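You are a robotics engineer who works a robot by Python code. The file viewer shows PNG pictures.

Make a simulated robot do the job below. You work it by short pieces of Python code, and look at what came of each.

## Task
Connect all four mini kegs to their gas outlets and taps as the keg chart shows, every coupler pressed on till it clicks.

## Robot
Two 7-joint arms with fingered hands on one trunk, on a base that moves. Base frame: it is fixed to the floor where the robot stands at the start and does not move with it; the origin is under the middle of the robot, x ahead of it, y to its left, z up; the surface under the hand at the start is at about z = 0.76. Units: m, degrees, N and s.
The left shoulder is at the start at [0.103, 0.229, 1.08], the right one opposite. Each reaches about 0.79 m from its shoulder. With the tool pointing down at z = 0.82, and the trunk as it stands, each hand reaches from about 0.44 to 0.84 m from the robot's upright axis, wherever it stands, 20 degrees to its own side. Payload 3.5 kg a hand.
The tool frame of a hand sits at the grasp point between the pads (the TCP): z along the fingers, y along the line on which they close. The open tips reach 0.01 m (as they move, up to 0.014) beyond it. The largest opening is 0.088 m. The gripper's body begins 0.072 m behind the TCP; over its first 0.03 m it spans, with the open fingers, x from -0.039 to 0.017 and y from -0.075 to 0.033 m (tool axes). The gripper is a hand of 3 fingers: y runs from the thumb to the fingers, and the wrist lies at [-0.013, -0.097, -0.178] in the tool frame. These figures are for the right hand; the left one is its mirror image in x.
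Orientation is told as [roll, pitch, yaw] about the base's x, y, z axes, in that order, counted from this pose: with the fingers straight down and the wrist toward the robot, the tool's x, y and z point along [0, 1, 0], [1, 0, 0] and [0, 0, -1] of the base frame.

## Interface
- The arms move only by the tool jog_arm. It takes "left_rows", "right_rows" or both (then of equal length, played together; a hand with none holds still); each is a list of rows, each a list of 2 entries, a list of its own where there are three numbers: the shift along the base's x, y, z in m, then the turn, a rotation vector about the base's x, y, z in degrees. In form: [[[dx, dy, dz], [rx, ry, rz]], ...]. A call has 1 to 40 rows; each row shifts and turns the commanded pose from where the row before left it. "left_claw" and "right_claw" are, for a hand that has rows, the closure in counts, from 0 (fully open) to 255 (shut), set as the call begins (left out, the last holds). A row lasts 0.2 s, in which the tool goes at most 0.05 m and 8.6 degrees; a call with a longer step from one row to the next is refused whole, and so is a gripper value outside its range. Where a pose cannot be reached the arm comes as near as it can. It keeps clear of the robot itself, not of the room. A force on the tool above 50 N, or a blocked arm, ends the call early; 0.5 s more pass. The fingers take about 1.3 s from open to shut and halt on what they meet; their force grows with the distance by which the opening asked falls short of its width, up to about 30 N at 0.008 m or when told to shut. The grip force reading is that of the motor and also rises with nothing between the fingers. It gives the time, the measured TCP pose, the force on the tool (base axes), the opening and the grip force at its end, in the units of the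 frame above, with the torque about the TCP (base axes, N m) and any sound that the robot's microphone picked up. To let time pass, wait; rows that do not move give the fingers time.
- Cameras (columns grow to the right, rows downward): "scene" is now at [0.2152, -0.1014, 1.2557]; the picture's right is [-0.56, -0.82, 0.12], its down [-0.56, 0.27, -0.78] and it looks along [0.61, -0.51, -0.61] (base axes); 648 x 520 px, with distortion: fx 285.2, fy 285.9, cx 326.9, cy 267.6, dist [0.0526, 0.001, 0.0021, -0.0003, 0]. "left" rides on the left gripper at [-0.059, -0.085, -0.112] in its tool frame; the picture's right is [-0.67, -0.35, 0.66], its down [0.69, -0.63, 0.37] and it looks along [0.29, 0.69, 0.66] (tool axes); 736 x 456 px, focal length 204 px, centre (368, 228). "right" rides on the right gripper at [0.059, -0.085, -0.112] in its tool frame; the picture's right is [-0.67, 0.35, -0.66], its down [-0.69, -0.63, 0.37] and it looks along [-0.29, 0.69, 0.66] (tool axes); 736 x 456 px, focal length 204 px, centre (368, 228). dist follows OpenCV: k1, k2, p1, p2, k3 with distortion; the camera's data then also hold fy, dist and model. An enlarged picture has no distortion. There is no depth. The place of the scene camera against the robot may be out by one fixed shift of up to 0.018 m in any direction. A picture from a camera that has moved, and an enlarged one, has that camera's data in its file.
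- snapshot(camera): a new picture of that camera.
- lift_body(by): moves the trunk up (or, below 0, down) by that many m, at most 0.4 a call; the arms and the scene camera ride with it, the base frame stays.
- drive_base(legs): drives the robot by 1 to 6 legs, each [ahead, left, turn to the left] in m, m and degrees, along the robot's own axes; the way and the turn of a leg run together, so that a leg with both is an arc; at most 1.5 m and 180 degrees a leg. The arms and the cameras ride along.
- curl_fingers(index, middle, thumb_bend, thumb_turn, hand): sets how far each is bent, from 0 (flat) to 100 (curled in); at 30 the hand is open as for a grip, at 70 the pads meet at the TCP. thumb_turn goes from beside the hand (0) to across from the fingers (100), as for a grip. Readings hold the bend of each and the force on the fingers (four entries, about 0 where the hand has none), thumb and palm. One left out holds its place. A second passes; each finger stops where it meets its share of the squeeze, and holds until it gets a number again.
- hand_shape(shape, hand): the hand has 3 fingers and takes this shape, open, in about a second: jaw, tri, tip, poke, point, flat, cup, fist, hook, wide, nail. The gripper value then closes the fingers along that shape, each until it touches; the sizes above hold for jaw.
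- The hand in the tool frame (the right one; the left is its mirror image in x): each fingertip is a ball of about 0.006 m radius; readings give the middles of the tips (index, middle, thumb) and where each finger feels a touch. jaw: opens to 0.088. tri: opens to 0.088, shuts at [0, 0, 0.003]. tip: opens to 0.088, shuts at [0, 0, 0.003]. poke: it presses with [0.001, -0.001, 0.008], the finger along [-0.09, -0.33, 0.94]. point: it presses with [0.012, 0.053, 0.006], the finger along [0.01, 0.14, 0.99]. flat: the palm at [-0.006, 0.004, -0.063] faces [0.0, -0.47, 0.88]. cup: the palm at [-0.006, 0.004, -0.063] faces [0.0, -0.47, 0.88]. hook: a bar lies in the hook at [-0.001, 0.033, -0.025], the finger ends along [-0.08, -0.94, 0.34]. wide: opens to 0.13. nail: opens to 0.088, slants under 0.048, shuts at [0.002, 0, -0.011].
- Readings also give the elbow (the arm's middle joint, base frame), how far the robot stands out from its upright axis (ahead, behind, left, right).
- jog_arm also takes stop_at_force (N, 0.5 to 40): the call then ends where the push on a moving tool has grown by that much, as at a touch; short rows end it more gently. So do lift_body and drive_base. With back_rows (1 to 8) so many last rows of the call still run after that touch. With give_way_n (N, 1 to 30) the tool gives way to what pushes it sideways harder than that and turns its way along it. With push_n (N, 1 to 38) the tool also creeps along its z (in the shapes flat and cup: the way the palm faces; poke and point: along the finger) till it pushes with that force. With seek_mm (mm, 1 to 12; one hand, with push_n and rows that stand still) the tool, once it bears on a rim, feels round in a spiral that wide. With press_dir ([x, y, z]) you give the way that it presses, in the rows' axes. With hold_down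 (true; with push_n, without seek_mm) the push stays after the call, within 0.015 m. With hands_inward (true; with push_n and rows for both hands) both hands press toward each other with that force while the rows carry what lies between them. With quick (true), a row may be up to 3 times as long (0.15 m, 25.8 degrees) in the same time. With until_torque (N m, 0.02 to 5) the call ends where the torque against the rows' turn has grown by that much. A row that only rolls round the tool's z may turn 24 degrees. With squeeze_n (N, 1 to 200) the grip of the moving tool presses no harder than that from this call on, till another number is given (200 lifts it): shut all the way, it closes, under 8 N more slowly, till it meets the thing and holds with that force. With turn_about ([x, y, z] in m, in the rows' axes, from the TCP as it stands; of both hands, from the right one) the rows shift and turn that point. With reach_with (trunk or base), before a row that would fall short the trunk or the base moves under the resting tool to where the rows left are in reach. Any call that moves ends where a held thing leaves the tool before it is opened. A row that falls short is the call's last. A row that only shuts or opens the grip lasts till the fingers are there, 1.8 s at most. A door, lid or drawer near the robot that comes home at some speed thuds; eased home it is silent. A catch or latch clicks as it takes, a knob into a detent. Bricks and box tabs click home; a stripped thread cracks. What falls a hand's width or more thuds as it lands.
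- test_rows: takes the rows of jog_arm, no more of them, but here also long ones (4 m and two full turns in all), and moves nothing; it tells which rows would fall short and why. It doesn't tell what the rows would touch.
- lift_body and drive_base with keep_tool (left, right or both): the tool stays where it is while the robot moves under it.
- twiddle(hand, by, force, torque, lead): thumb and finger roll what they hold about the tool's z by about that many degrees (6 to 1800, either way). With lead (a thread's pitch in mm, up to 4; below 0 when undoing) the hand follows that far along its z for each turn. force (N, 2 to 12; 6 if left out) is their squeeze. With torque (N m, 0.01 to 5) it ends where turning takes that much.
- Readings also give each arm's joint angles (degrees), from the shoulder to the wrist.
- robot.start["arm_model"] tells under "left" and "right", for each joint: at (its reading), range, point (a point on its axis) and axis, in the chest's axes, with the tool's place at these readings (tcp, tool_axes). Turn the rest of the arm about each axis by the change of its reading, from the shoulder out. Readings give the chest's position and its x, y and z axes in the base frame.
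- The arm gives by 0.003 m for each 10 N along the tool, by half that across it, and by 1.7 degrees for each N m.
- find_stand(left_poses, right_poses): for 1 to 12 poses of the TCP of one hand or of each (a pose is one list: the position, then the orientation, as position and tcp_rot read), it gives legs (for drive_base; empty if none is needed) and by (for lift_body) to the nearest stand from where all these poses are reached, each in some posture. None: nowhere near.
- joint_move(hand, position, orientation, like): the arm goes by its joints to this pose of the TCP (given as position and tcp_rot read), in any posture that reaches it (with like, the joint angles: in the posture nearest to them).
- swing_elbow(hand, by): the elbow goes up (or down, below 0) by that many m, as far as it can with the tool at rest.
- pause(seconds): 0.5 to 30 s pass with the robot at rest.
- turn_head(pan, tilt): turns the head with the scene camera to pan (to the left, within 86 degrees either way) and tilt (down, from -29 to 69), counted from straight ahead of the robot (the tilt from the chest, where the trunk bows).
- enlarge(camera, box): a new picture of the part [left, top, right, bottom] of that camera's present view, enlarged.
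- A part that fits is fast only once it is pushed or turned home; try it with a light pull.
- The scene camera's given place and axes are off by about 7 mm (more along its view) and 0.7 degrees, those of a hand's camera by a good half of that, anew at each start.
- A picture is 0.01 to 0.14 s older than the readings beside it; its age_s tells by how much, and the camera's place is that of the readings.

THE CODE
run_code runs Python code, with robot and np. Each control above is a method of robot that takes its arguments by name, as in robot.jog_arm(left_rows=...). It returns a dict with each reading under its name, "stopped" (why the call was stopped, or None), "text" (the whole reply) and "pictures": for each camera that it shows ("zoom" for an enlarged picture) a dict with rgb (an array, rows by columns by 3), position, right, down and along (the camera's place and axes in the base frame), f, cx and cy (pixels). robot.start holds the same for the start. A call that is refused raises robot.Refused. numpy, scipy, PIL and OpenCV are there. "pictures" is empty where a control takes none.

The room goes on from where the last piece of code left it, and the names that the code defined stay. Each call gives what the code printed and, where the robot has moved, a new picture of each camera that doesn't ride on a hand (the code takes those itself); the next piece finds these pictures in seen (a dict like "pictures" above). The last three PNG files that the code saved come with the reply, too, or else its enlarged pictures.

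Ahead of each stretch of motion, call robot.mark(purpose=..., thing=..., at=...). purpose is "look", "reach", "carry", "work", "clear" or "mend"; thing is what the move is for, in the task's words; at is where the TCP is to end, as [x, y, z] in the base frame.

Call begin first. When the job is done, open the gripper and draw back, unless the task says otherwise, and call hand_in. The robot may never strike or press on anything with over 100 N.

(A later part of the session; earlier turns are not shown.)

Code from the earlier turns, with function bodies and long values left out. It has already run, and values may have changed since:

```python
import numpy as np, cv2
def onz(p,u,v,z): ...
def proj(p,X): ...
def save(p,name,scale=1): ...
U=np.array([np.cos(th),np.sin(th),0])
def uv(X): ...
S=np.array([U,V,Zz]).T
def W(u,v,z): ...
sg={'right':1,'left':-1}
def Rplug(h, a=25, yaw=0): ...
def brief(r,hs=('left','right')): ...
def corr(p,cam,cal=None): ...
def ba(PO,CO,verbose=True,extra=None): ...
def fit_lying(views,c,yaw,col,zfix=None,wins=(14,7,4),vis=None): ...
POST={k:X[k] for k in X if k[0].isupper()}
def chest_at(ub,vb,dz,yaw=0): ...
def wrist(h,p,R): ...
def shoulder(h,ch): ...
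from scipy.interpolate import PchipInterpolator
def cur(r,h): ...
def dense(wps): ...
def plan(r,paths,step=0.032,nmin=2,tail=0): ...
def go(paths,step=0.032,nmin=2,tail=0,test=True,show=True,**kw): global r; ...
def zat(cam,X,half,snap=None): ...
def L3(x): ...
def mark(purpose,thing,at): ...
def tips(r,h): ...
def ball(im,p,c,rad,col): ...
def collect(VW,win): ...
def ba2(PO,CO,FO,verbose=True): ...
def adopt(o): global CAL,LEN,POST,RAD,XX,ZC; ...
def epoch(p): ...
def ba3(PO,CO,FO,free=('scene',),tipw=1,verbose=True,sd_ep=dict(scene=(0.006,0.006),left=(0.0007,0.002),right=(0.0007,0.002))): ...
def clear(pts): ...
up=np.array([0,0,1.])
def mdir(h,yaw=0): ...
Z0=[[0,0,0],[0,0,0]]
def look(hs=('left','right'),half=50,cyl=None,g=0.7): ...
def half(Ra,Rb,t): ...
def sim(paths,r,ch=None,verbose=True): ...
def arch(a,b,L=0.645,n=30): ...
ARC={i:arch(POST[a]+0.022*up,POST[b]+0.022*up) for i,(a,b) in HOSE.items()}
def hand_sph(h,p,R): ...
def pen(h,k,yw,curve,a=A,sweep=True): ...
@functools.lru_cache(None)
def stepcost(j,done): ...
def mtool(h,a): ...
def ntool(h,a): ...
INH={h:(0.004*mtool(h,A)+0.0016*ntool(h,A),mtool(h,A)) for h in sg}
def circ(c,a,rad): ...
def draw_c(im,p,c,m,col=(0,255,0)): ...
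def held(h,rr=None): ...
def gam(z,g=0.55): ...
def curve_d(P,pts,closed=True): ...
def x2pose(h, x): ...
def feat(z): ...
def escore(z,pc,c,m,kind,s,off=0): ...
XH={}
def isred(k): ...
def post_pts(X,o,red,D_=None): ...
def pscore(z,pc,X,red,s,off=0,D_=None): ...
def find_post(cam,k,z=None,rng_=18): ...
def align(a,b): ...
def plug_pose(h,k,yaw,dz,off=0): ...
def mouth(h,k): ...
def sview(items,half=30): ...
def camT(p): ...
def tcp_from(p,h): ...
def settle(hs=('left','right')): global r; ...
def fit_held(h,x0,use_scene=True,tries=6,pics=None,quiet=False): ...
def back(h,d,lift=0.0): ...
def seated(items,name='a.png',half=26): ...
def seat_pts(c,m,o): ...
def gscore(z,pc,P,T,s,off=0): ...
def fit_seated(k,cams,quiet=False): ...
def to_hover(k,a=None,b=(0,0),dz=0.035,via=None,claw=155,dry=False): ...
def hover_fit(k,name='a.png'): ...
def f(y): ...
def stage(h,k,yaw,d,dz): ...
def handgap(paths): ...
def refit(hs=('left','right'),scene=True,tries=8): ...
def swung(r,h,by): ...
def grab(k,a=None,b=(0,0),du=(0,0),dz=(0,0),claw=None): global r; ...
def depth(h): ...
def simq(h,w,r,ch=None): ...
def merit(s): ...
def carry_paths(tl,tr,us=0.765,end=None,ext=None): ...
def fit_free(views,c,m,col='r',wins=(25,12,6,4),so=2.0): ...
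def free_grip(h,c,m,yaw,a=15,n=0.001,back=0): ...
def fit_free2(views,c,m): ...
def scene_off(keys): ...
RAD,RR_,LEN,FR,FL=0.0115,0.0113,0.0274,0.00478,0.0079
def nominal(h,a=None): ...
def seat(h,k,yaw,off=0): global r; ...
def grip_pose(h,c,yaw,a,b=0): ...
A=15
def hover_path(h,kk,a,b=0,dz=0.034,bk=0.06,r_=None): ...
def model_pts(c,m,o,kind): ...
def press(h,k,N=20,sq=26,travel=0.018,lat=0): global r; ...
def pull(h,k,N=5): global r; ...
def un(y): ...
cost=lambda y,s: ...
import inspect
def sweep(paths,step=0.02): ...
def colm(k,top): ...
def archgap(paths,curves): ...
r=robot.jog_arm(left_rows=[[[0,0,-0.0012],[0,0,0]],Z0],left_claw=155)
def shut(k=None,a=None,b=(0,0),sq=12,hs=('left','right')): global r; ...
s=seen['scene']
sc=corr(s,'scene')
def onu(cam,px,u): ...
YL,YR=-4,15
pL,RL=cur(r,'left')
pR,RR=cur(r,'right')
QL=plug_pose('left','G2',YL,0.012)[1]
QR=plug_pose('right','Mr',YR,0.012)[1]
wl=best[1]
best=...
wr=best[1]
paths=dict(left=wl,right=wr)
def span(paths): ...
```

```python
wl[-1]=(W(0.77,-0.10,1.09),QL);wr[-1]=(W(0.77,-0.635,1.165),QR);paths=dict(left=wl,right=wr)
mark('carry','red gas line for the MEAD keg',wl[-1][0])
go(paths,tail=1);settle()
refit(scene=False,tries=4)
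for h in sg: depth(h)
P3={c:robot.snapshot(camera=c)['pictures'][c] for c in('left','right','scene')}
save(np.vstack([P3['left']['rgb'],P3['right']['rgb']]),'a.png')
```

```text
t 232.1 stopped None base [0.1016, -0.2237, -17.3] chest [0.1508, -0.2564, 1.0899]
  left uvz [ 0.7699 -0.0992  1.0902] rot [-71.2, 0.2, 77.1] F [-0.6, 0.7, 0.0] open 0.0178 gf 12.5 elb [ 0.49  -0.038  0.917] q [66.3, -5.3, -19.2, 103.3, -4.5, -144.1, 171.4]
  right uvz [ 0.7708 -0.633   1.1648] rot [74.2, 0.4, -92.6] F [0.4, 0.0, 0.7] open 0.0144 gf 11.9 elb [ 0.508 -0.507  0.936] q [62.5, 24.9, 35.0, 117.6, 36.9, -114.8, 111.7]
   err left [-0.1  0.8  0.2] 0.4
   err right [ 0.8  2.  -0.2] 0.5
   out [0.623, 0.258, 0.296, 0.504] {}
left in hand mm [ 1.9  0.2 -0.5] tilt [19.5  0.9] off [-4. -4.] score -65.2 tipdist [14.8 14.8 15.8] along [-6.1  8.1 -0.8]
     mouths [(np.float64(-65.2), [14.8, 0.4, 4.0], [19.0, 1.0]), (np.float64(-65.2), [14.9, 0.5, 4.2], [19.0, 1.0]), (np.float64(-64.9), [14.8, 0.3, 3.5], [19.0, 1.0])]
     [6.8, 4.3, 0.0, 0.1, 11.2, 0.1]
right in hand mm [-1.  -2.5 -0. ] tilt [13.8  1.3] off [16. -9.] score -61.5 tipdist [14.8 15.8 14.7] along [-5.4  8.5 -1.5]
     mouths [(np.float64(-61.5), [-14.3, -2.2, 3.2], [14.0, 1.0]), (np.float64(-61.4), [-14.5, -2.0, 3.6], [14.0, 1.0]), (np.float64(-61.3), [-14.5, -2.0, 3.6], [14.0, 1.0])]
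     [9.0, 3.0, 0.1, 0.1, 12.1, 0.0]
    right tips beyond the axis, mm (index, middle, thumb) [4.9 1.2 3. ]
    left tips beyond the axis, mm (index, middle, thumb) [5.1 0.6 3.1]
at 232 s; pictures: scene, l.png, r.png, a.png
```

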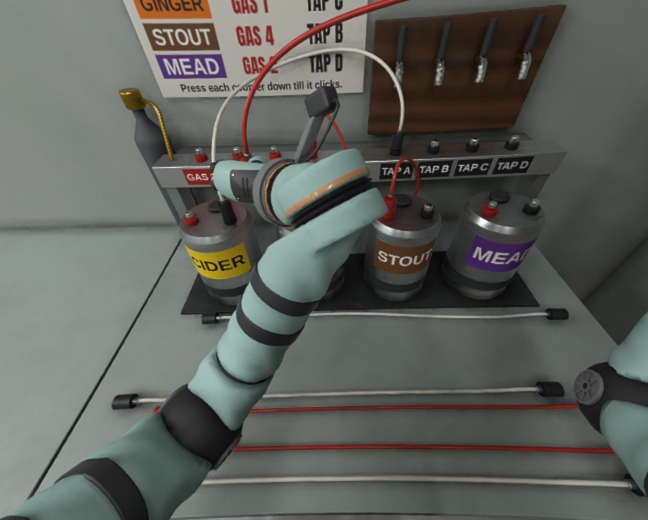

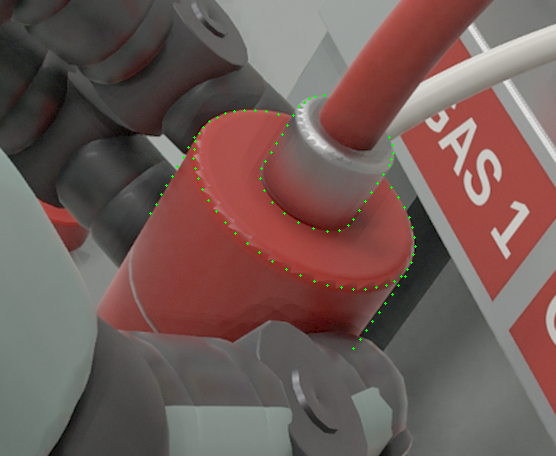

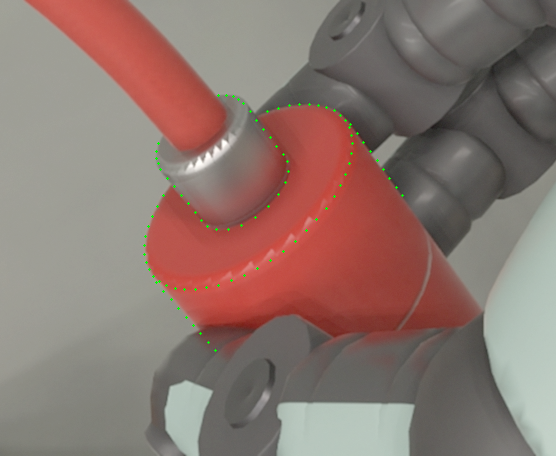

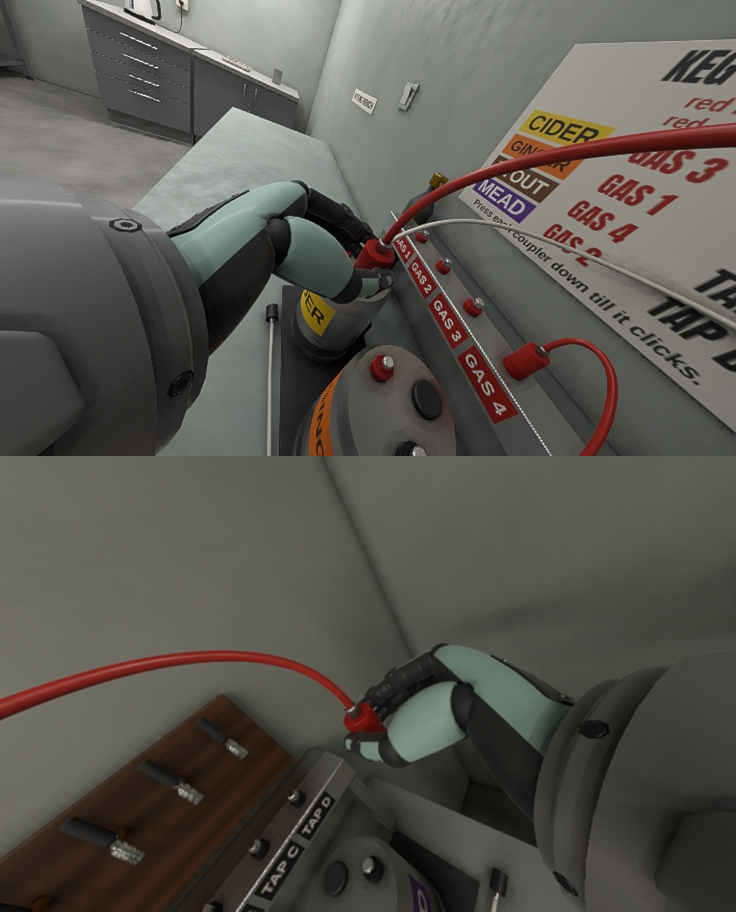

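```python
def onplane(cam,px,a,b):
    o=np.array(cam['position']);d=onz(cam,px[0],px[1],0.0)-o;n=np.cross(b-a,up);return o+d*((a-o)@n)/(d@n)
px5=[(223,200),(217,185),(213,160),(214,135),(219,112),(230,95),(255,75),(285,60),(320,50),(350,48),(378,58),(396,80),(403,105),(400,130)]
C5=np.array([onplane(sc,p,POST['Cb'],POST['TA']) for p in px5]);print(np.array([uv(c) for c in C5]).round(3))
def dens(C,st=0.008):
    d=np.r_[0,np.cumsum(np.linalg.norm(np.diff(C,axis=0),axis=1))];return PchipInterpolator(d,C)(np.arange(0,d[-1],st))
HOSE={5:dens(C5)};print(len(HOSE[5])*0.008)
im=P3['left']['rgb'].copy()
for a in proj(corr(P3['left'],'left'),HOSE[5]): cv2.circle(im,tuple(np.round(a).astype(int)),1,(0,255,0),-1)
save(im,'a.png')
YL=-4
wl=[(W(0.865,-0.098,1.072),QL),(W(0.935,-0.058,1.064),QL),plug_pose('left','G2',YL,0.012)]
wr=[(W(0.785,-0.585,1.10),QR),(W(0.808,-0.53,1.04),QR),plug_pose('right','Mr',YR,0.012)]
paths=dict(left=wl,right=wr);sim(paths,r);handgap(paths);span(paths)
archgap(paths,{'5':HOSE[5],'Cb':colm('Cb',0.03),'G1':colm('G1',0.001),'G3':colm('G3',0.001),'Mb':colm('Mb',0.001)})
print(uv(wl[-1][0]),uv(wr[-1][0]))
```

```text
[[ 0.835 -0.016  1.001]
 [ 0.835 -0.015  1.03 ]
 [ 0.837 -0.021  1.071]
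 [ 0.843 -0.033  1.106]
 [ 0.849 -0.047  1.135]
 [ 0.858 -0.067  1.153]
 [ 0.874 -0.103  1.172]
 [ 0.892 -0.145  1.185]
 [ 0.914 -0.194  1.191]
 [ 0.934 -0.238  1.189]
 [ 0.954 -0.283  1.172]
 [ 0.97  -0.319  1.139]
 [ 0.979 -0.339  1.099]
 [ 0.979 -0.341  1.056]]
0.56
left 9 maxerr 0.0001 min table 0.154 min rack 0.586 qend [ 84.  11. -13.  53.  -7. -98. 170.] q6 min -141.0
right 9 maxerr 0.0002 min table 0.067 min rack 0.251 qend [ 43.  10.   9. 114.   1. -82. 124.] q6 min -115.0
every row is in reach
left fingertips at the last pose, as now bent (base frame): [[0.937, -0.295, 1.062], [0.933, -0.292, 1.049], [0.928, -0.323, 1.058]]
right fingertips at the last pose, as now bent (base frame): [[0.659, -0.731, 1.008], [0.655, -0.733, 0.994], [0.658, -0.703, 1.004]]
hand gap 0.24 keg gap 0.034
span [0.527, 0.508, 0.492, 0.482, 0.48, 0.483, 0.487, 0.492, 0.494]
tiltL [89.0, 89.0, 89.0, 89.0, 89.0, 89.0, 89.0, 90.0, 90.0]
tiltR [88.0, 88.0, 88.0, 88.0, 88.0, 88.0, 89.0, 90.0, 90.0]
left 14 {'5': (np.float64(0.001), 11), 'Cb': (np.float64(0.062), 10), 'G1': (np.float64(0.04), 13), 'G3': (np.float64(0.037), 10), 'Mb': (np.float64(0.35), 5)}
right 14 {'5': (np.float64(0.19), 13), 'Cb': (np.float64(0.414), 13), 'G1': (np.float64(0.532), 13), 'G3': (np.float64(0.394), 13), 'Mb': (np.float64(0.026), 13)}
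[ 0.9779 -0.0181  1.0588] [ 0.8394 -0.4914  1.0046]
at 232 s; pictures: scene, a.png
```

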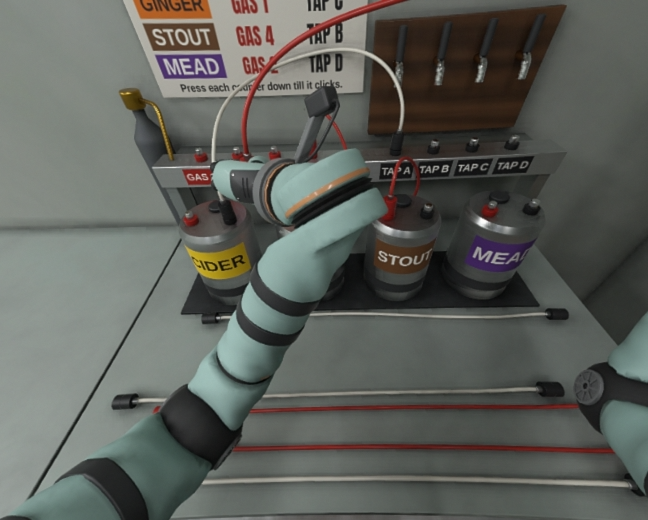

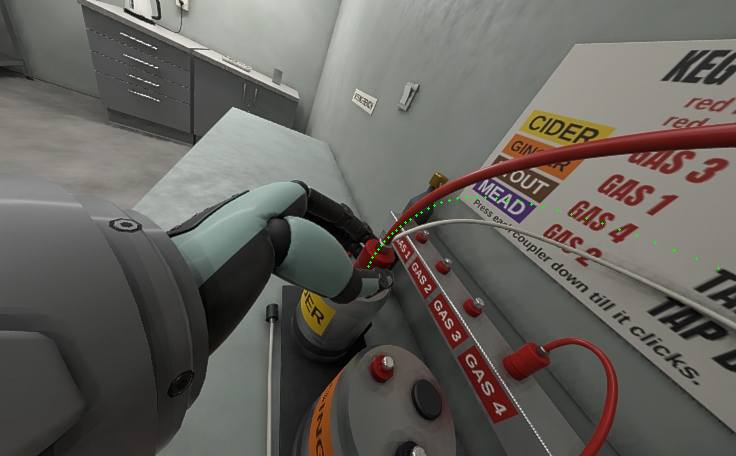

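```python
def tricurve(c1,px1,c2,px2,rng=(0.3,1.1)):
    Q=dens(np.array(px2,float),1.0);o=np.array(c1['position']);out=[]
    for p in px1:
        d=onz(c1,p[0],p[1],o[2]-1.0)-o;d/=np.linalg.norm(d)
        if d@np.array(c1['along'])<0: d=-d
        X=o+np.arange(*rng,0.002)[:,None]*d;X=X[((X-np.array(c2['position']))@np.array(c2['along']))>0.01]
        e=np.linalg.norm(proj(c2,X)[:,None]-Q[None],axis=2).min(1);i=e.argmin();out.append(X[i]);print(p,uv(X[i]).round(3),e[i].round(1))
    return np.array(out)
lc=corr(P3['left'],'left')
C=tricurve(sc,px5[3:11],lc,[(397,236),(410,230),(430,224),(455,221),(480,222),(510,228),(550,240),(600,260),(650,282),(700,308),(735,327)],(0.55,0.95))
print(uv(sc['position']),uv(lc['position']))
```

```text
(214, 135) [ 0.892 -0.014  1.088] 0.1
(219, 112) [ 0.95  -0.012  1.105] 0.2
(230, 95) [ 0.997 -0.024  1.118] 0.3
(255, 75) [ 1.054 -0.064  1.136] 0.2
(285, 60) [ 1.104 -0.118  1.149] 0.1
(320, 50) [ 1.127 -0.189  1.159] 0.2
(350, 48) [ 1.334 -0.261  1.129] 51.0
(378, 58) [ 1.323 -0.334  1.108] 166.5
[ 0.3978 -0.2062  1.2689] [ 0.6898 -0.1901  1.1799]
at 232 s; pictures: none, as the robot has not moved
```

```python
HOSE[5]=dens(np.array([POST['Cb']+0.02*up,W(0.842,-0.017,1.03),W(0.86,-0.015,1.065),*C[:6],W(1.10,-0.27,1.15),W(1.03,-0.33,1.125),POST['TA']+0.03*up]))
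wl=[(W(0.868,-0.096,1.072),QL),(W(0.945,-0.062,1.062),QL),plug_pose('left','G2',YL,0.011)]
wr=[(W(0.785,-0.585,1.10),QR),(W(0.808,-0.53,1.04),QR),plug_pose('right','Mr',YR,0.012)]
paths=dict(left=wl,right=wr)
mark('carry','red gas line: GAS 2 to the MEAD keg',wl[-1][0])
go(paths,step=0.022,tail=1);settle()
refit(scene=False,tries=4)
for h in sg: depth(h)
print(mouth('left','G2'),mouth('right','Mr'))
P3={c:robot.snapshot(camera=c)['pictures'][c] for c in('left','right')}
save(np.vstack([P3['left']['rgb'],P3['right']['rgb']]),'a.png')
```

```text
t 236.2 stopped None base [0.1016, -0.2237, -17.3] chest [0.1521, -0.2576, 1.0896]
  left uvz [ 0.9786 -0.0179  1.0574] rot [-70.4, 0.8, 77.3] F [0.3, 0.0, 0.4] open 0.0171 gf 11.7 elb [0.547 0.007 1.017] q [84.5, 8.7, -10.3, 50.2, -11.4, -96.5, 168.8]
  right uvz [ 0.84   -0.4939  1.003 ] rot [76.6, 1.5, -92.4] F [0.4, -0.1, -0.2] open 0.0144 gf 11.9 elb [ 0.428 -0.45   0.84 ] q [42.5, 9.5, 9.6, 112.7, 0.5, -79.5, 123.8]
   err left [ 0.7  0.2 -0.4] 0.6
   err right [ 0.6 -2.5 -1.6] 0.4
   out [0.827, 0.258, 0.29, 0.364] {}
left in hand mm [2.4 0.2 0.1] tilt [22.2  1.3] off [ -2. -10.] score -64.6 tipdist [15.4 14.5 15.5] along [-6.3  7.8 -1.6]
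     mouths [(np.float64(-64.6), [15.0, 0.5, 5.3], [22.0, 1.0]), (np.float64(-64.5), [15.1, 0.7, 5.6], [22.0, 1.0]), (np.float64(-64.4), [15.1, 0.6, 5.5], [22.0, 1.0])]
     [6.7, 4.5, 0.0, 0.1, 11.4, 0.1]
right in hand mm [-1.7 -2.3 -0.4] tilt [13.6  2.3] off [-2.  2.] score -62.1 tipdist [14.9 15.5 14.1] along [-5.8  8.2 -1.6]
     mouths [(np.float64(-62.1), [-15.0, -1.8, 2.8], [14.0, 2.0]), (np.float64(-62.1), [-15.0, -1.8, 2.8], [14.0, 2.0]), (np.float64(-62.0), [-15.0, -1.8, 2.7], [14.0, 2.0])]
     [8.4, 3.3, 0.0, 0.1, 12.1, 0.0]
    right tips beyond the axis, mm (index, middle, thumb) [5.5 1.8 2.5]
    left tips beyond the axis, mm (index, middle, thumb) [6.3 0.4 3.7]
(array([ 1.4, -0.9,  9.4]), array([2.5, 0.7])) (array([-0. , -4. , 10.1]), array([ 0.3, -0.8]))
at 236 s; pictures: scene, l.png, r.png, a.png
```

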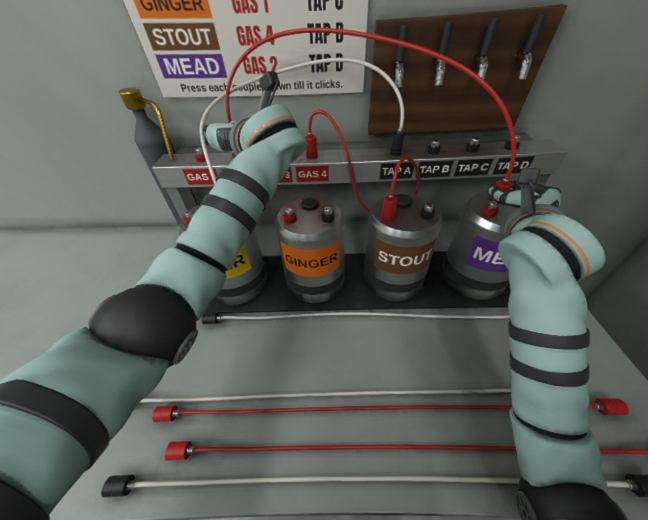

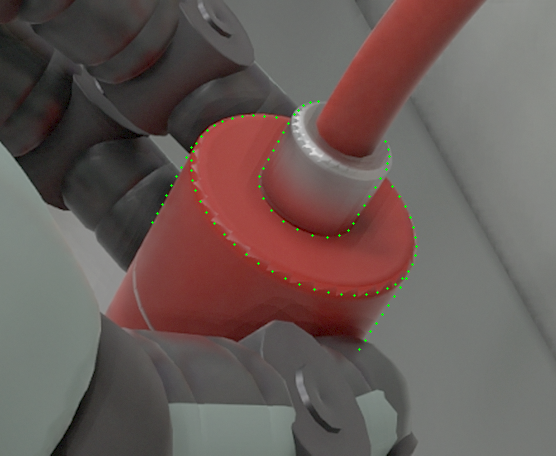

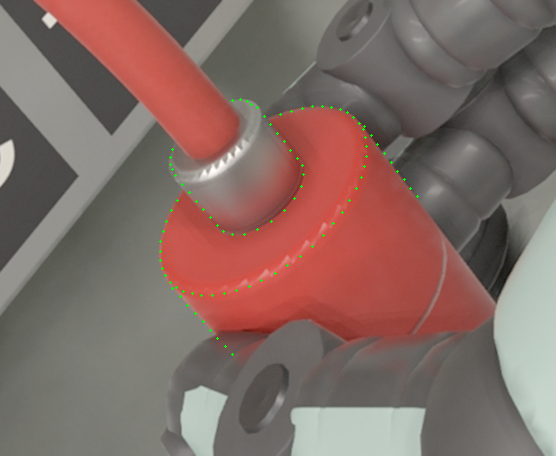

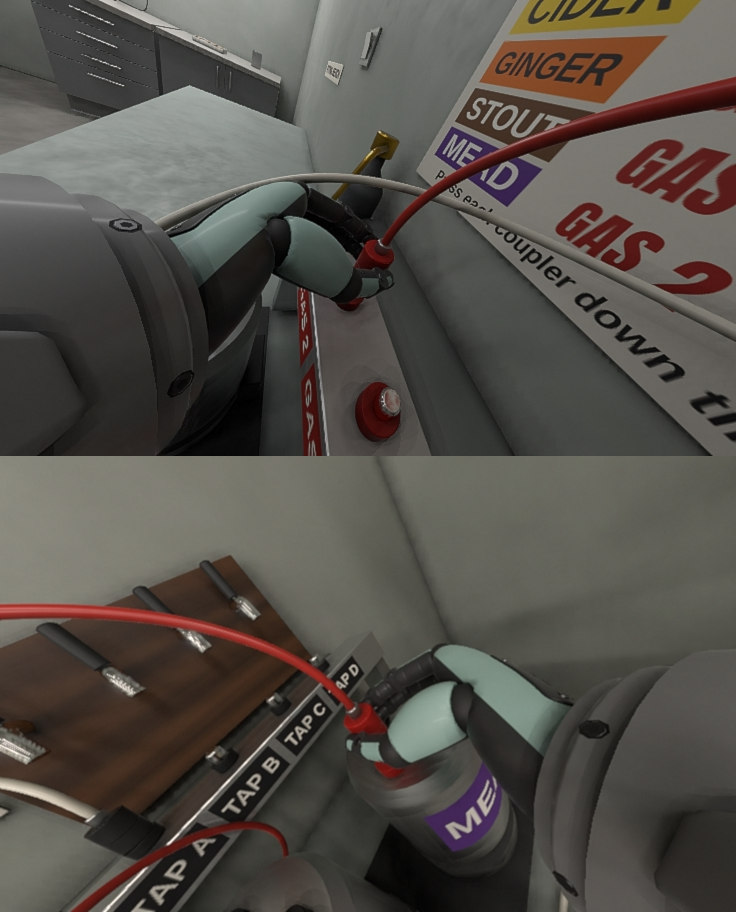

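```python
try:
    o=find_post('left','G3');print(type(o),[np.shape(x) for x in o] if isinstance(o,tuple) else np.shape(o))
except Exception as e: print(e)
mark('work','red coupler onto GAS 2',plug_pose('left','G2',YL,-0.011)[0])
z=seat('left','G2',YL)
```

```text
<class 'dict'> ()
seat G2 None None F [1.4, 1.6, 2.6] [7.5, 5.0, 0.1, 0.1, 11.2, 0.0] mouth (array([ 0.9, -0.2,  1.2]), array([0.3, 0.1]))
at 238 s; pictures: scene, 723_zoom.png
```

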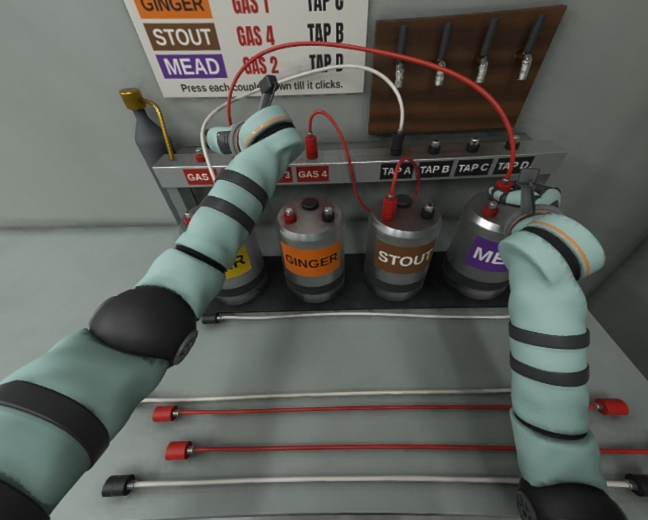

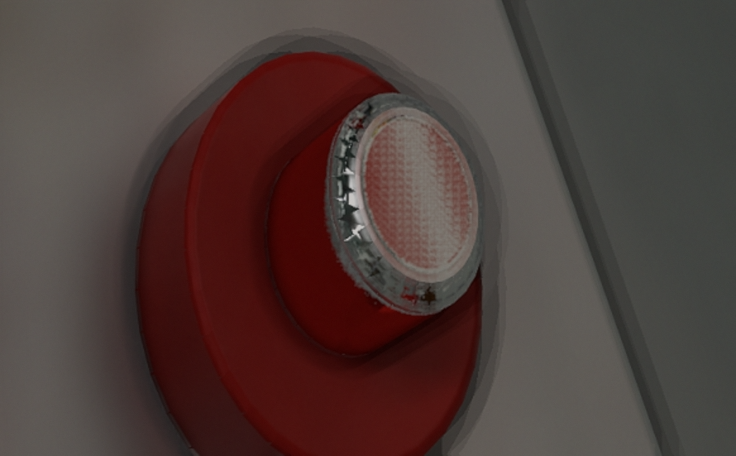

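```python
print({k:(v if np.size(v)<6 else np.shape(v)) for k,v in o.items() if k not in('rgb',)})
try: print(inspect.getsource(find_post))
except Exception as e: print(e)
refit(('left',),scene=False,tries=4);depth('left');print(mouth('left','G2'));print(r['text'][:1500])
z=zat('left',POST['G2'],30);im=gam(z,0.55)
for a in proj(corr(z,'left'),post_pts(POST['G2'],corr(z,'left')['position'],True)[0]): cv2.circle(im,tuple(np.round(a).astype(int)),1,(0,255,0),-1)
save(im,'a.png')
```

```text
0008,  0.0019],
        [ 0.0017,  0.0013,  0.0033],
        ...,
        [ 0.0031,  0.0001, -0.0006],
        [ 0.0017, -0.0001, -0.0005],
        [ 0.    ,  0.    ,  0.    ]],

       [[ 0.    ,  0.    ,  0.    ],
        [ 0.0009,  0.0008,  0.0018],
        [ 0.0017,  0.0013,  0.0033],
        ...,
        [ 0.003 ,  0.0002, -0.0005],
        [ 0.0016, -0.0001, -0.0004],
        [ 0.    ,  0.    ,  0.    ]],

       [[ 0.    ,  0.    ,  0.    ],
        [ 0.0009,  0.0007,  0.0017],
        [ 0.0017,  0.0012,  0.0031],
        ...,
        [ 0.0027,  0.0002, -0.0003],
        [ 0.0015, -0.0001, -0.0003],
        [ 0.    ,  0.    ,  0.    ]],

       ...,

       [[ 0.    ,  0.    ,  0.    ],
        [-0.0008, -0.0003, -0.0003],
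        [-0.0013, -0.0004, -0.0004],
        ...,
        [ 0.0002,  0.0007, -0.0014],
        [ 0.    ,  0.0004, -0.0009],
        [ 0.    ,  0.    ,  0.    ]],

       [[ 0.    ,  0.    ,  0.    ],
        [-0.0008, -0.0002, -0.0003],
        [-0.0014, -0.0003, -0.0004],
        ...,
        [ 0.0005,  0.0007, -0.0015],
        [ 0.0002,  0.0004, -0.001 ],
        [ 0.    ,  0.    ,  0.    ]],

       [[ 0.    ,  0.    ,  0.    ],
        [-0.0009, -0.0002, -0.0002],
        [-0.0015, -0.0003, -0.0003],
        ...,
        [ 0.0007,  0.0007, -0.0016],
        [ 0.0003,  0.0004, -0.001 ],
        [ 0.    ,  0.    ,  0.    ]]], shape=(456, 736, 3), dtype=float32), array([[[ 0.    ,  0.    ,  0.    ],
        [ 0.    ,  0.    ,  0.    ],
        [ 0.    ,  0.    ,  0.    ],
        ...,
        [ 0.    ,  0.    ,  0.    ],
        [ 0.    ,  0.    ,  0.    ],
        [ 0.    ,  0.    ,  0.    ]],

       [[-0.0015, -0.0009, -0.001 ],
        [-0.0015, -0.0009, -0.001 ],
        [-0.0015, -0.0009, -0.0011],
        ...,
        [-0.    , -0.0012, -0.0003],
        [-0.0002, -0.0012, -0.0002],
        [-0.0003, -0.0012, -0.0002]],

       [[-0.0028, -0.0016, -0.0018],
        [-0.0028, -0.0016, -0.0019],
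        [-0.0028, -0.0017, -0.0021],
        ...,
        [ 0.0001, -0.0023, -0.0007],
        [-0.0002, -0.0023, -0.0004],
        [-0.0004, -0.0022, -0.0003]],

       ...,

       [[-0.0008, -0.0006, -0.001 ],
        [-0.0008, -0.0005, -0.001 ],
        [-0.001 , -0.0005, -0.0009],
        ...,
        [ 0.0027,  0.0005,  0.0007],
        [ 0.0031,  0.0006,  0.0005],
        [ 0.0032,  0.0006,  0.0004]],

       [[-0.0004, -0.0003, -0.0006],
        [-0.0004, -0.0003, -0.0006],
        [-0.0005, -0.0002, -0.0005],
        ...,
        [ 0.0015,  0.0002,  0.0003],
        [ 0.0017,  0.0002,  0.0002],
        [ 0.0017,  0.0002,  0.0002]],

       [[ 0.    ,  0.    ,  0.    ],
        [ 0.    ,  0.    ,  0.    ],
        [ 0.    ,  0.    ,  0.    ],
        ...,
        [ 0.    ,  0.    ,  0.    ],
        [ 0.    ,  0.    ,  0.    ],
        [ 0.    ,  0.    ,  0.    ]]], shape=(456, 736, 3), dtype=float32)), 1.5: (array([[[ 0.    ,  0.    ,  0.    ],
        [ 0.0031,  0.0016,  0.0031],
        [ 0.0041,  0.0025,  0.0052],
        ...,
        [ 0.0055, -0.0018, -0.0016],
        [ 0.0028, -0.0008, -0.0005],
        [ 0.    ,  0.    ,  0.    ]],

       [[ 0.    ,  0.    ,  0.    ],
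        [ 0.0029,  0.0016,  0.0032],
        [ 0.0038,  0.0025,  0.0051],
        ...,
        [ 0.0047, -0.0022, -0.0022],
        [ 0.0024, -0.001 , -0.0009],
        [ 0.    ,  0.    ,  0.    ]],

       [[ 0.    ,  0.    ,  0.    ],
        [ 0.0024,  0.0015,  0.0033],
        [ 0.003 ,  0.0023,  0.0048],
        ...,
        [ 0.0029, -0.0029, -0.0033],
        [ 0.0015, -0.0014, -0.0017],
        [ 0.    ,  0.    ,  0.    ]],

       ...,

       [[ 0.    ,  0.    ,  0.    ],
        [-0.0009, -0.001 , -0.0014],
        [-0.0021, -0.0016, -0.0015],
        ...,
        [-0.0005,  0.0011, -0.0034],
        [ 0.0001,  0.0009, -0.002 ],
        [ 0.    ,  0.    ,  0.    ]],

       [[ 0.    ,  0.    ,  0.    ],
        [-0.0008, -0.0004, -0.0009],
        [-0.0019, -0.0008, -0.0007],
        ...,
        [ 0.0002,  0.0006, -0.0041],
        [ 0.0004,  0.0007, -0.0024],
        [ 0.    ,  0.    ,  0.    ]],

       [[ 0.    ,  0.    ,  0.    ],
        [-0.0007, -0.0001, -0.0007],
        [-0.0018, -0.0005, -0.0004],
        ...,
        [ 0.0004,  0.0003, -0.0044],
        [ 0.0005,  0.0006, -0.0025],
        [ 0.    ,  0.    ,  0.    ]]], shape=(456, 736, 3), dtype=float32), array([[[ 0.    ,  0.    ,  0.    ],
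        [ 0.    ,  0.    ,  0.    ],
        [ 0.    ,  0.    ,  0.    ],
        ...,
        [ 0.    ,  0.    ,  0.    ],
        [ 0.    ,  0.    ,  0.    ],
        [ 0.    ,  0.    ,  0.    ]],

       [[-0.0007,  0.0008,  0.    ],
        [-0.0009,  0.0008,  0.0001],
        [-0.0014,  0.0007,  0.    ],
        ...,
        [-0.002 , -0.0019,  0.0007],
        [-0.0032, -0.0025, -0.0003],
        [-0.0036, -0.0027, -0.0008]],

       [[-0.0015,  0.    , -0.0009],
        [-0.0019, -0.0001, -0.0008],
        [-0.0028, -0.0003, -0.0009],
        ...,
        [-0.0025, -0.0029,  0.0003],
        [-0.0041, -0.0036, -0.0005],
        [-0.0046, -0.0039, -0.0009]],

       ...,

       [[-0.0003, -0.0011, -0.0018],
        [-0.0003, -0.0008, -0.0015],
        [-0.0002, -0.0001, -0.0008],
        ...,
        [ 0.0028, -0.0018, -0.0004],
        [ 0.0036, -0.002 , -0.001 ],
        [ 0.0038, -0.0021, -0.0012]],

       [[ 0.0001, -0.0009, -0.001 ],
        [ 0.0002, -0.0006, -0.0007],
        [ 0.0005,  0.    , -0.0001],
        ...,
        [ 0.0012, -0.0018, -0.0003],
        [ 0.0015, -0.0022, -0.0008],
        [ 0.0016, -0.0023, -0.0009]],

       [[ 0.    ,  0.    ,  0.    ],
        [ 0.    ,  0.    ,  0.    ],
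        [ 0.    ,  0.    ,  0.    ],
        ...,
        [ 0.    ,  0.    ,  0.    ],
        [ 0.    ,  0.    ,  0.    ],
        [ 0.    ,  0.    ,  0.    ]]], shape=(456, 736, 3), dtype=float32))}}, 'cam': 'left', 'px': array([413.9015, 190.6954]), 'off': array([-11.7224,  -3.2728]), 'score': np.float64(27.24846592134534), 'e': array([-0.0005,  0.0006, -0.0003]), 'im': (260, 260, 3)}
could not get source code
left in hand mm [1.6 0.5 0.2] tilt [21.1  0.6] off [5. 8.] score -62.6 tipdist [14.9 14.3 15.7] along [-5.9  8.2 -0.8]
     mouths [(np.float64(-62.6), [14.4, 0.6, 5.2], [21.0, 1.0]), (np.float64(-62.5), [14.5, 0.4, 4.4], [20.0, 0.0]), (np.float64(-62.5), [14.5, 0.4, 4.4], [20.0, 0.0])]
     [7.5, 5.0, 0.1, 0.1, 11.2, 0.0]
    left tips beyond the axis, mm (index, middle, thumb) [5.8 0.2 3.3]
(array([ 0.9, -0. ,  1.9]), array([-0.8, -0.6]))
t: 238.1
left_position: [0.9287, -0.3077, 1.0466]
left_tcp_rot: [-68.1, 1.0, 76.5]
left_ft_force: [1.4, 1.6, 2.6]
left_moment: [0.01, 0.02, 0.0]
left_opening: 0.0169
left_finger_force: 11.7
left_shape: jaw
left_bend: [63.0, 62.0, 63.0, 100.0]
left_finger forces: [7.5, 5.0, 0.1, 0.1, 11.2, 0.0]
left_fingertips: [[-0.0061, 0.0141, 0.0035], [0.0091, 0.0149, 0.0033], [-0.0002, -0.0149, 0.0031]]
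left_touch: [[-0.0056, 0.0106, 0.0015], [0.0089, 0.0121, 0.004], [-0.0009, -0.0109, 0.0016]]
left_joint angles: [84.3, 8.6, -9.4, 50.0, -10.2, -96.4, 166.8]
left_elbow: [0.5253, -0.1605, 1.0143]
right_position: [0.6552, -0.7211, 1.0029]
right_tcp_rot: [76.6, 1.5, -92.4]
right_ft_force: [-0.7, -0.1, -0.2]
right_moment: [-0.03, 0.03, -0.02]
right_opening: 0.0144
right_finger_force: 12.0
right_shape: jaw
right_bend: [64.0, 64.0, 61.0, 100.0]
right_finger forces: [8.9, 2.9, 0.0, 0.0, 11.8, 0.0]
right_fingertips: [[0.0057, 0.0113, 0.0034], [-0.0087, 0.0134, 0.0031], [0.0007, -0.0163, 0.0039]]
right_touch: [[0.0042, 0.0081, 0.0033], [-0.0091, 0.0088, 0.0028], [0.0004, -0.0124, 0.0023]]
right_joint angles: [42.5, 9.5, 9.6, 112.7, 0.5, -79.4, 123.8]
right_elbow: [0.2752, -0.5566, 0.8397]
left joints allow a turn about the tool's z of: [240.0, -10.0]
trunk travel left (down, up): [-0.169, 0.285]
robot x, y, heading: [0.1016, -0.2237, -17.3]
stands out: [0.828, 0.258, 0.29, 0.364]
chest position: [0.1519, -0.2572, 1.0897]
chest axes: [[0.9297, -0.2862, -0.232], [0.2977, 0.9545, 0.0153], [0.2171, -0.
at 238 s; pictures: l.png, a.png
```

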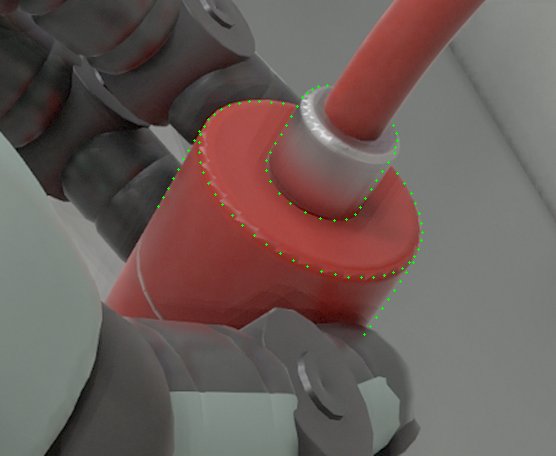

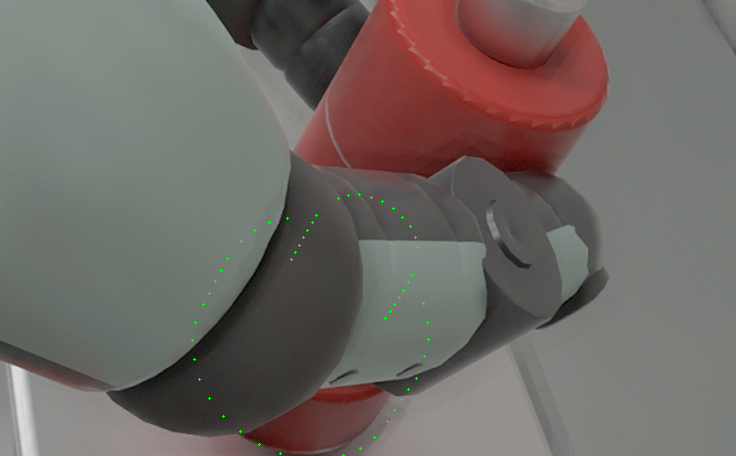

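```python
def nudge(h,k,d=0.002,dn=0.002,N=5):
    global r
    F=np.array(r[h+'_ft_force'],float);F[2]=0;l=F/np.linalg.norm(F)*d
    r=robot.jog_arm(**{h+'_rows':[[L3(l),[0,0,0]],[[0,0,-dn],[0,0,0]],Z0]},stop_at_force=N);hd=r.get('heard');settle([h])
    print('nudge',(S.T@l*1000).round(1),r['stopped'] and r['stopped'][:50],hd,'F(uvz)',(S.T@r[h+'_ft_force']).round(1),r[h+'_finger forces'],'mouth',mouth(h,k))
nudge('left','G2')
```

```text
nudge [0.8 1.8 0. ] None None F(uvz) [ 0.2 -0.4  4.5] [7.6, 4.8, 0.0, 0.0, 12.0, 0.0] mouth (array([ 2.5,  1.5, -0.9]), array([-1. , -0.4]))
at 240 s; pictures: scene
```

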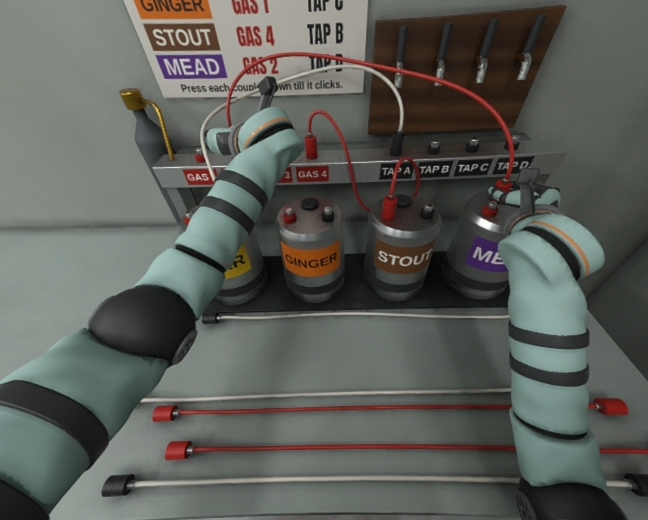

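```python
hd=press('left','G2')
if hd: pull('left','G2')
refit(('right',),scene=False,tries=4);depth('right');print(mouth('right','Mr'))
```

```text
press G2 None HEARD None F [5.7, 4.7, 17.2] [17.0, 8.4, 0.0, 0.1, 25.6, 0.1] 0.0145
  mouth (array([  1.1,   0.2, -10.9]), array([-0.1, -0.7]))
right in hand mm [-1.4 -2.2 -0.3] tilt [13.   2.3] off [-11.  -3.] score -62.3 tipdist [14.7 15.3 14.8] along [-5.6  8.5 -1.7]
     mouths [(np.float64(-62.3), [-14.7, -1.6, 2.8], [13.0, 2.0]), (np.float64(-62.3), [-14.7, -1.6, 2.8], [13.0, 2.0]), (np.float64(-62.2), [-14.8, -1.6, 2.9], [13.0, 2.0])]
     [8.8, 3.1, 0.0, 0.0, 12.0, 0.0]
    right tips beyond the axis, mm (index, middle, thumb) [5.2 1.6 4.5]
(array([-0.8, -1.8, 10.3]), array([-0.2, -1. ]))
at 242 s; pictures: scene, r.png
```

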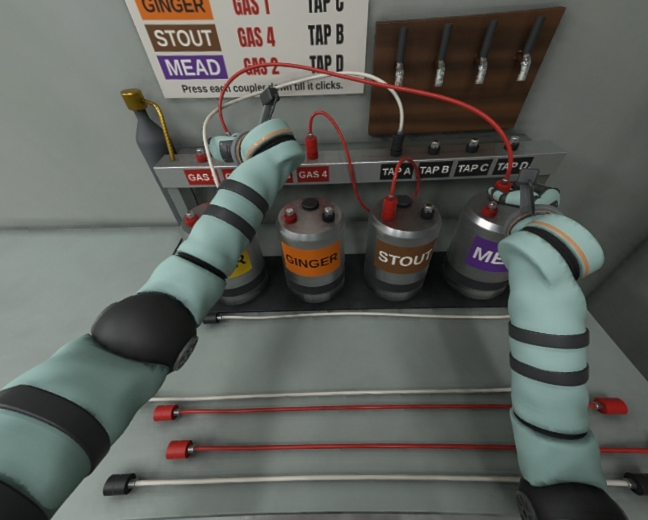

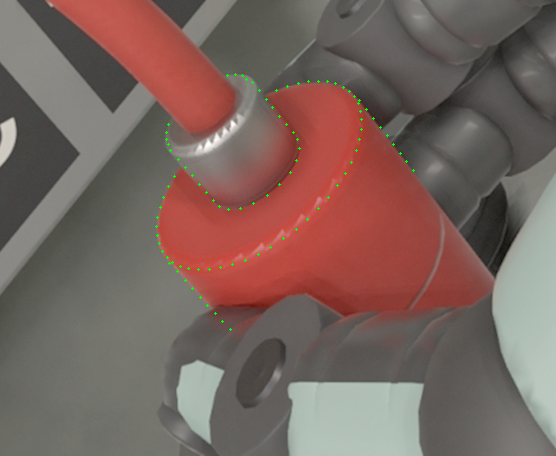

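```python
print(r['left_fingertips'],r['left_touch'],r['left_moment'])
refit(('left',),scene=False,tries=6);depth('left');print(mouth('left','G2'))
z1=zat('left',POST['G2']+0.005*up,45);z2=zat('scene',POST['G2']+0.005*up,30)
save(np.hstack([gam(z1,0.6),cv2.resize(gam(z2,0.7),(568,456))]),'a.png')
```

```text
[[-0.001, 0.0142, 0.0029], [0.0094, 0.0128, 0.0029], [-0.0106, -0.0097, 0.0018]] [[-0.002, 0.0129, 0.0021], [0.0081, 0.0098, 0.0025], [-0.0081, -0.0071, 0.001]] [0.19, -0.04, -0.07]
left in hand mm [1.7 0.7 1.3] tilt [ 4.5 -6.4] off [7. 2.] score -17.8 tipdist [13.2 12.9 11.8] along [ -4.    6.4 -11. ]
     mouths [(np.float64(-17.8), [15.3, -0.8, 2.3], [5.0, -6.0]), (np.float64(-13.9), [16.9, -0.7, 3.7], [13.0, -5.0]), (np.float64(-12.8), [15.0, 1.1, 5.3], [15.0, 1.0])]
     [17.0, 8.4, 0.0, 0.1, 25.6, 0.1]
    left tips beyond the axis, mm (index, middle, thumb) [1.8 1.  1.5]
(array([ -1.7,  -1.4, -10.7]), array([-15.8,  -8.6]))
at 242 s; pictures: l.png, a.png
```

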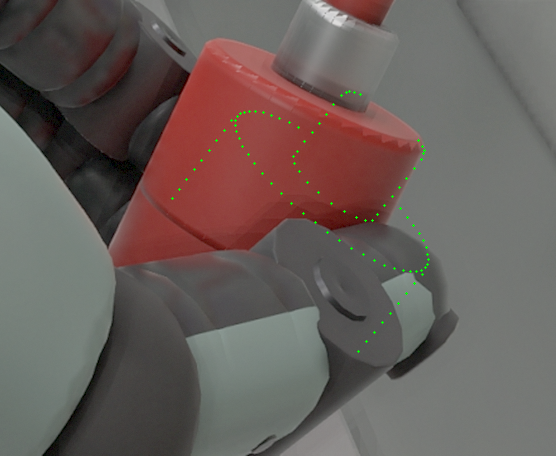

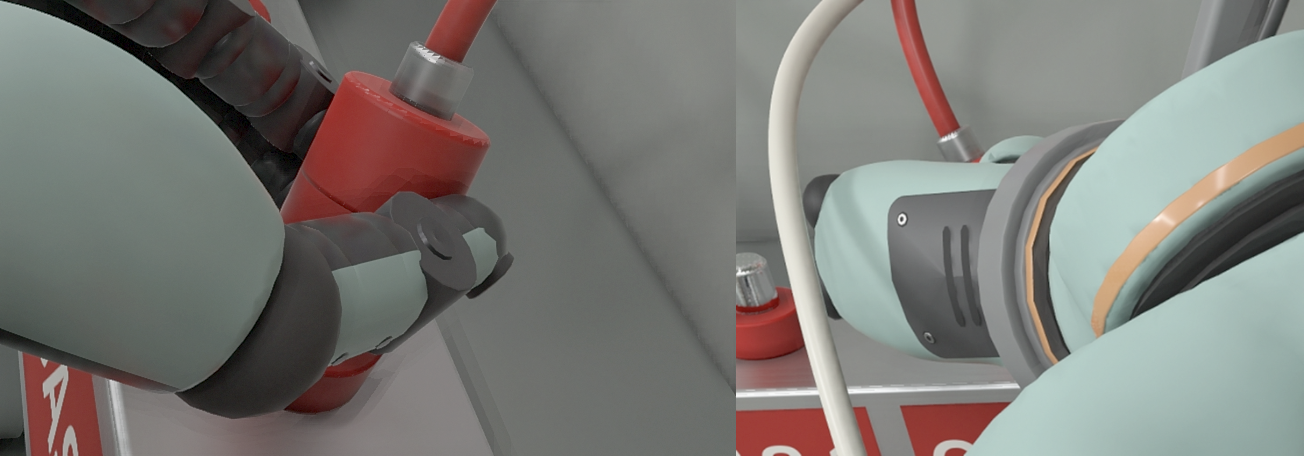

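```python
best=None
for x0 in ([-0.005,0.002,0.0,20,-20],[-0.007,0.002,-0.001,20,-15],[-0.004,0.003,0.001,15,-25],[-0.006,0.001,0.0,25,-20]):
    x,im=fit_held('left',np.array(x0),use_scene=False,tries=4)
    XH['left']=x;INH['left']=x2pose('left',x);print(mouth('left','G2'))
save(im,'l.png')
```

```text
left in hand mm [-4.8  2.9 -3.6] tilt [  9.  -19.1] off [ 0. 34.] score -48.4 tipdist [13.6 14.9 14.9] along [ 0.8 11.  -0.5]
     mouths [(np.float64(-48.4), [8.0, -1.6, -1.6], [9.0, -19.0]), (np.float64(-45.8), [8.1, -1.7, -1.6], [11.0, -17.0]), (np.float64(-29.0), [7.6, -4.1, -0.5], [15.0, -25.0])]
(array([-2.7, -2.1, -2.4]), array([-10.2, -20.6]))
left in hand mm [-6.1  1.7 -1.1] tilt [ 12.8 -16.6] off [0. 3.] score -20.2 tipdist [13.9 15.2 12.6] along [ 2.  12.2 -0.3]
     mouths [(np.float64(-20.2), [6.7, -2.2, 1.8], [13.0, -17.0]), (np.float64(-19.1), [6.5, -1.5, 3.1], [14.0, -16.0]), (np.float64(-18.6), [5.5, -2.1, 5.2], [17.0, -20.0])]
(array([ 1. , -2.5, -2.5]), array([ -7. , -18.1]))
left in hand mm [-5.   2.4 -4.1] tilt [  9.  -19.3] off [19. 22.] score -48.0 tipdist [14.2 15.6 14.6] along [ 0.8 11.  -0.4]
     mouths [(np.float64(-48.0), [7.8, -2.1, -2.1], [9.0, -19.0]), (np.float64(-47.8), [7.8, -2.2, -2.2], [9.0, -19.0]), (np.float64(-42.3), [8.2, -2.3, -3.3], [4.0, -21.0])]
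(array([-3.1, -2.6, -2.1]), array([-10.2, -20.8]))
left in hand mm [-4.9  2.6 -3.9] tilt [  8.9 -19.2] off [12. 19.] score -47.9 tipdist [14.  15.3 14.7] along [ 0.8 11.  -0.4]
     mouths [(np.float64(-47.9), [7.9, -1.9, -1.9], [9.0, -19.0]), (np.float64(-25.1), [7.8, -3.4, 1.1], [15.0, -25.0]), (np.float64(-23.3), [6.5, -2.3, 1.8], [11.0, -20.0])]
(array([-3. , -2.3, -2.2]), array([-10.2, -20.7]))
at 242 s; pictures: l.png
```

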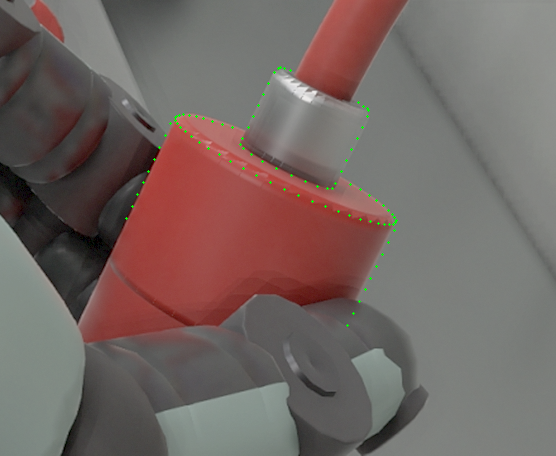

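```python
depth('left')
mark('mend','red coupler on GAS 2',cur(r,'left')[0]+0.012*up)
r=robot.jog_arm(left_rows=[[[0,0,0.006],[0,0,0]]]*3,squeeze_n=16);settle();brief(r,('left',));print(r['left_fingertips'],r['left_finger forces'])
best=None
for x0 in ([-0.002,0.001,-0.002,15,-8],[0.001,0.0005,0.0,20,0]):
    x,im=fit_held('left',np.array(x0),use_scene=False,tries=4)
    XH['left']=x;INH['left']=x2pose('left',x);print(mouth('left','G2'));depth('left');save(im,'l%d.png'%x0[3])
```

```text
left tips beyond the axis, mm (index, middle, thumb) [5.8 4.3 6.2]
t 243.0 stopped None base [0.1016, -0.2237, -17.3] chest [0.1506, -0.2555, 1.09]
  left uvz [ 0.9792 -0.0161  1.0425] rot [-67.65531283906773, 1.3710034109049434, 76.5550630899875] F [-0.1, -1.6, -0.5] open 0.0142 gf 15.9 elb [0.552 0.005 1.01 ] q [83.7, 8.5, -8.8, 49.9, -10.6, -95.9, 166.6]
[[-0.0047, 0.0143, 0.0028], [0.009, 0.0142, 0.0033], [-0.0054, -0.0135, 0.0016]] [10.3, 4.8, 0.0, 0.0, 15.6, 0.0]
left in hand mm [-3.4  1.2 -3.5] tilt [14.3 -9.8] off [16.  1.] score -54.7 tipdist [14.5 15.5 15.6] along [-1.9 11.3  1.9]
     mouths [(np.float64(-54.7), [9.7, -1.1, -0.2], [14.0, -10.0]), (np.float64(-54.7), [9.7, -1.2, -0.2], [14.0, -10.0]), (np.float64(-54.0), [9.7, -1.3, -0.4], [14.0, -10.0])]
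(array([-1.2,  0.4,  2.1]), array([ -7.1, -11.6]))
    left tips beyond the axis, mm (index, middle, thumb) [6.3 3.5 5.4]
left in hand mm [2.1 0.8 3.4] tilt [16.   1.9] off [  5. -17.] score -16.7 tipdist [13.7 13.3 14.1] along [-6.2  7.1 -8.1]
     mouths [(np.float64(-16.7), [15.2, 1.3, 7.2], [16.0, 2.0]), (np.float64(-16.5), [15.1, 0.9, 3.7], [11.0, 2.0]), (np.float64(-15.5), [14.3, 2.8, 6.1], [18.0, 6.0])]
(array([ 3.3,  2.9, -5.9]), array([-6.4,  0.1]))
    left tips beyond the axis, mm (index, middle, thumb) [ 1.3 -2.   0.3]
at 244 s; pictures: scene, l15.png, l20.png
```

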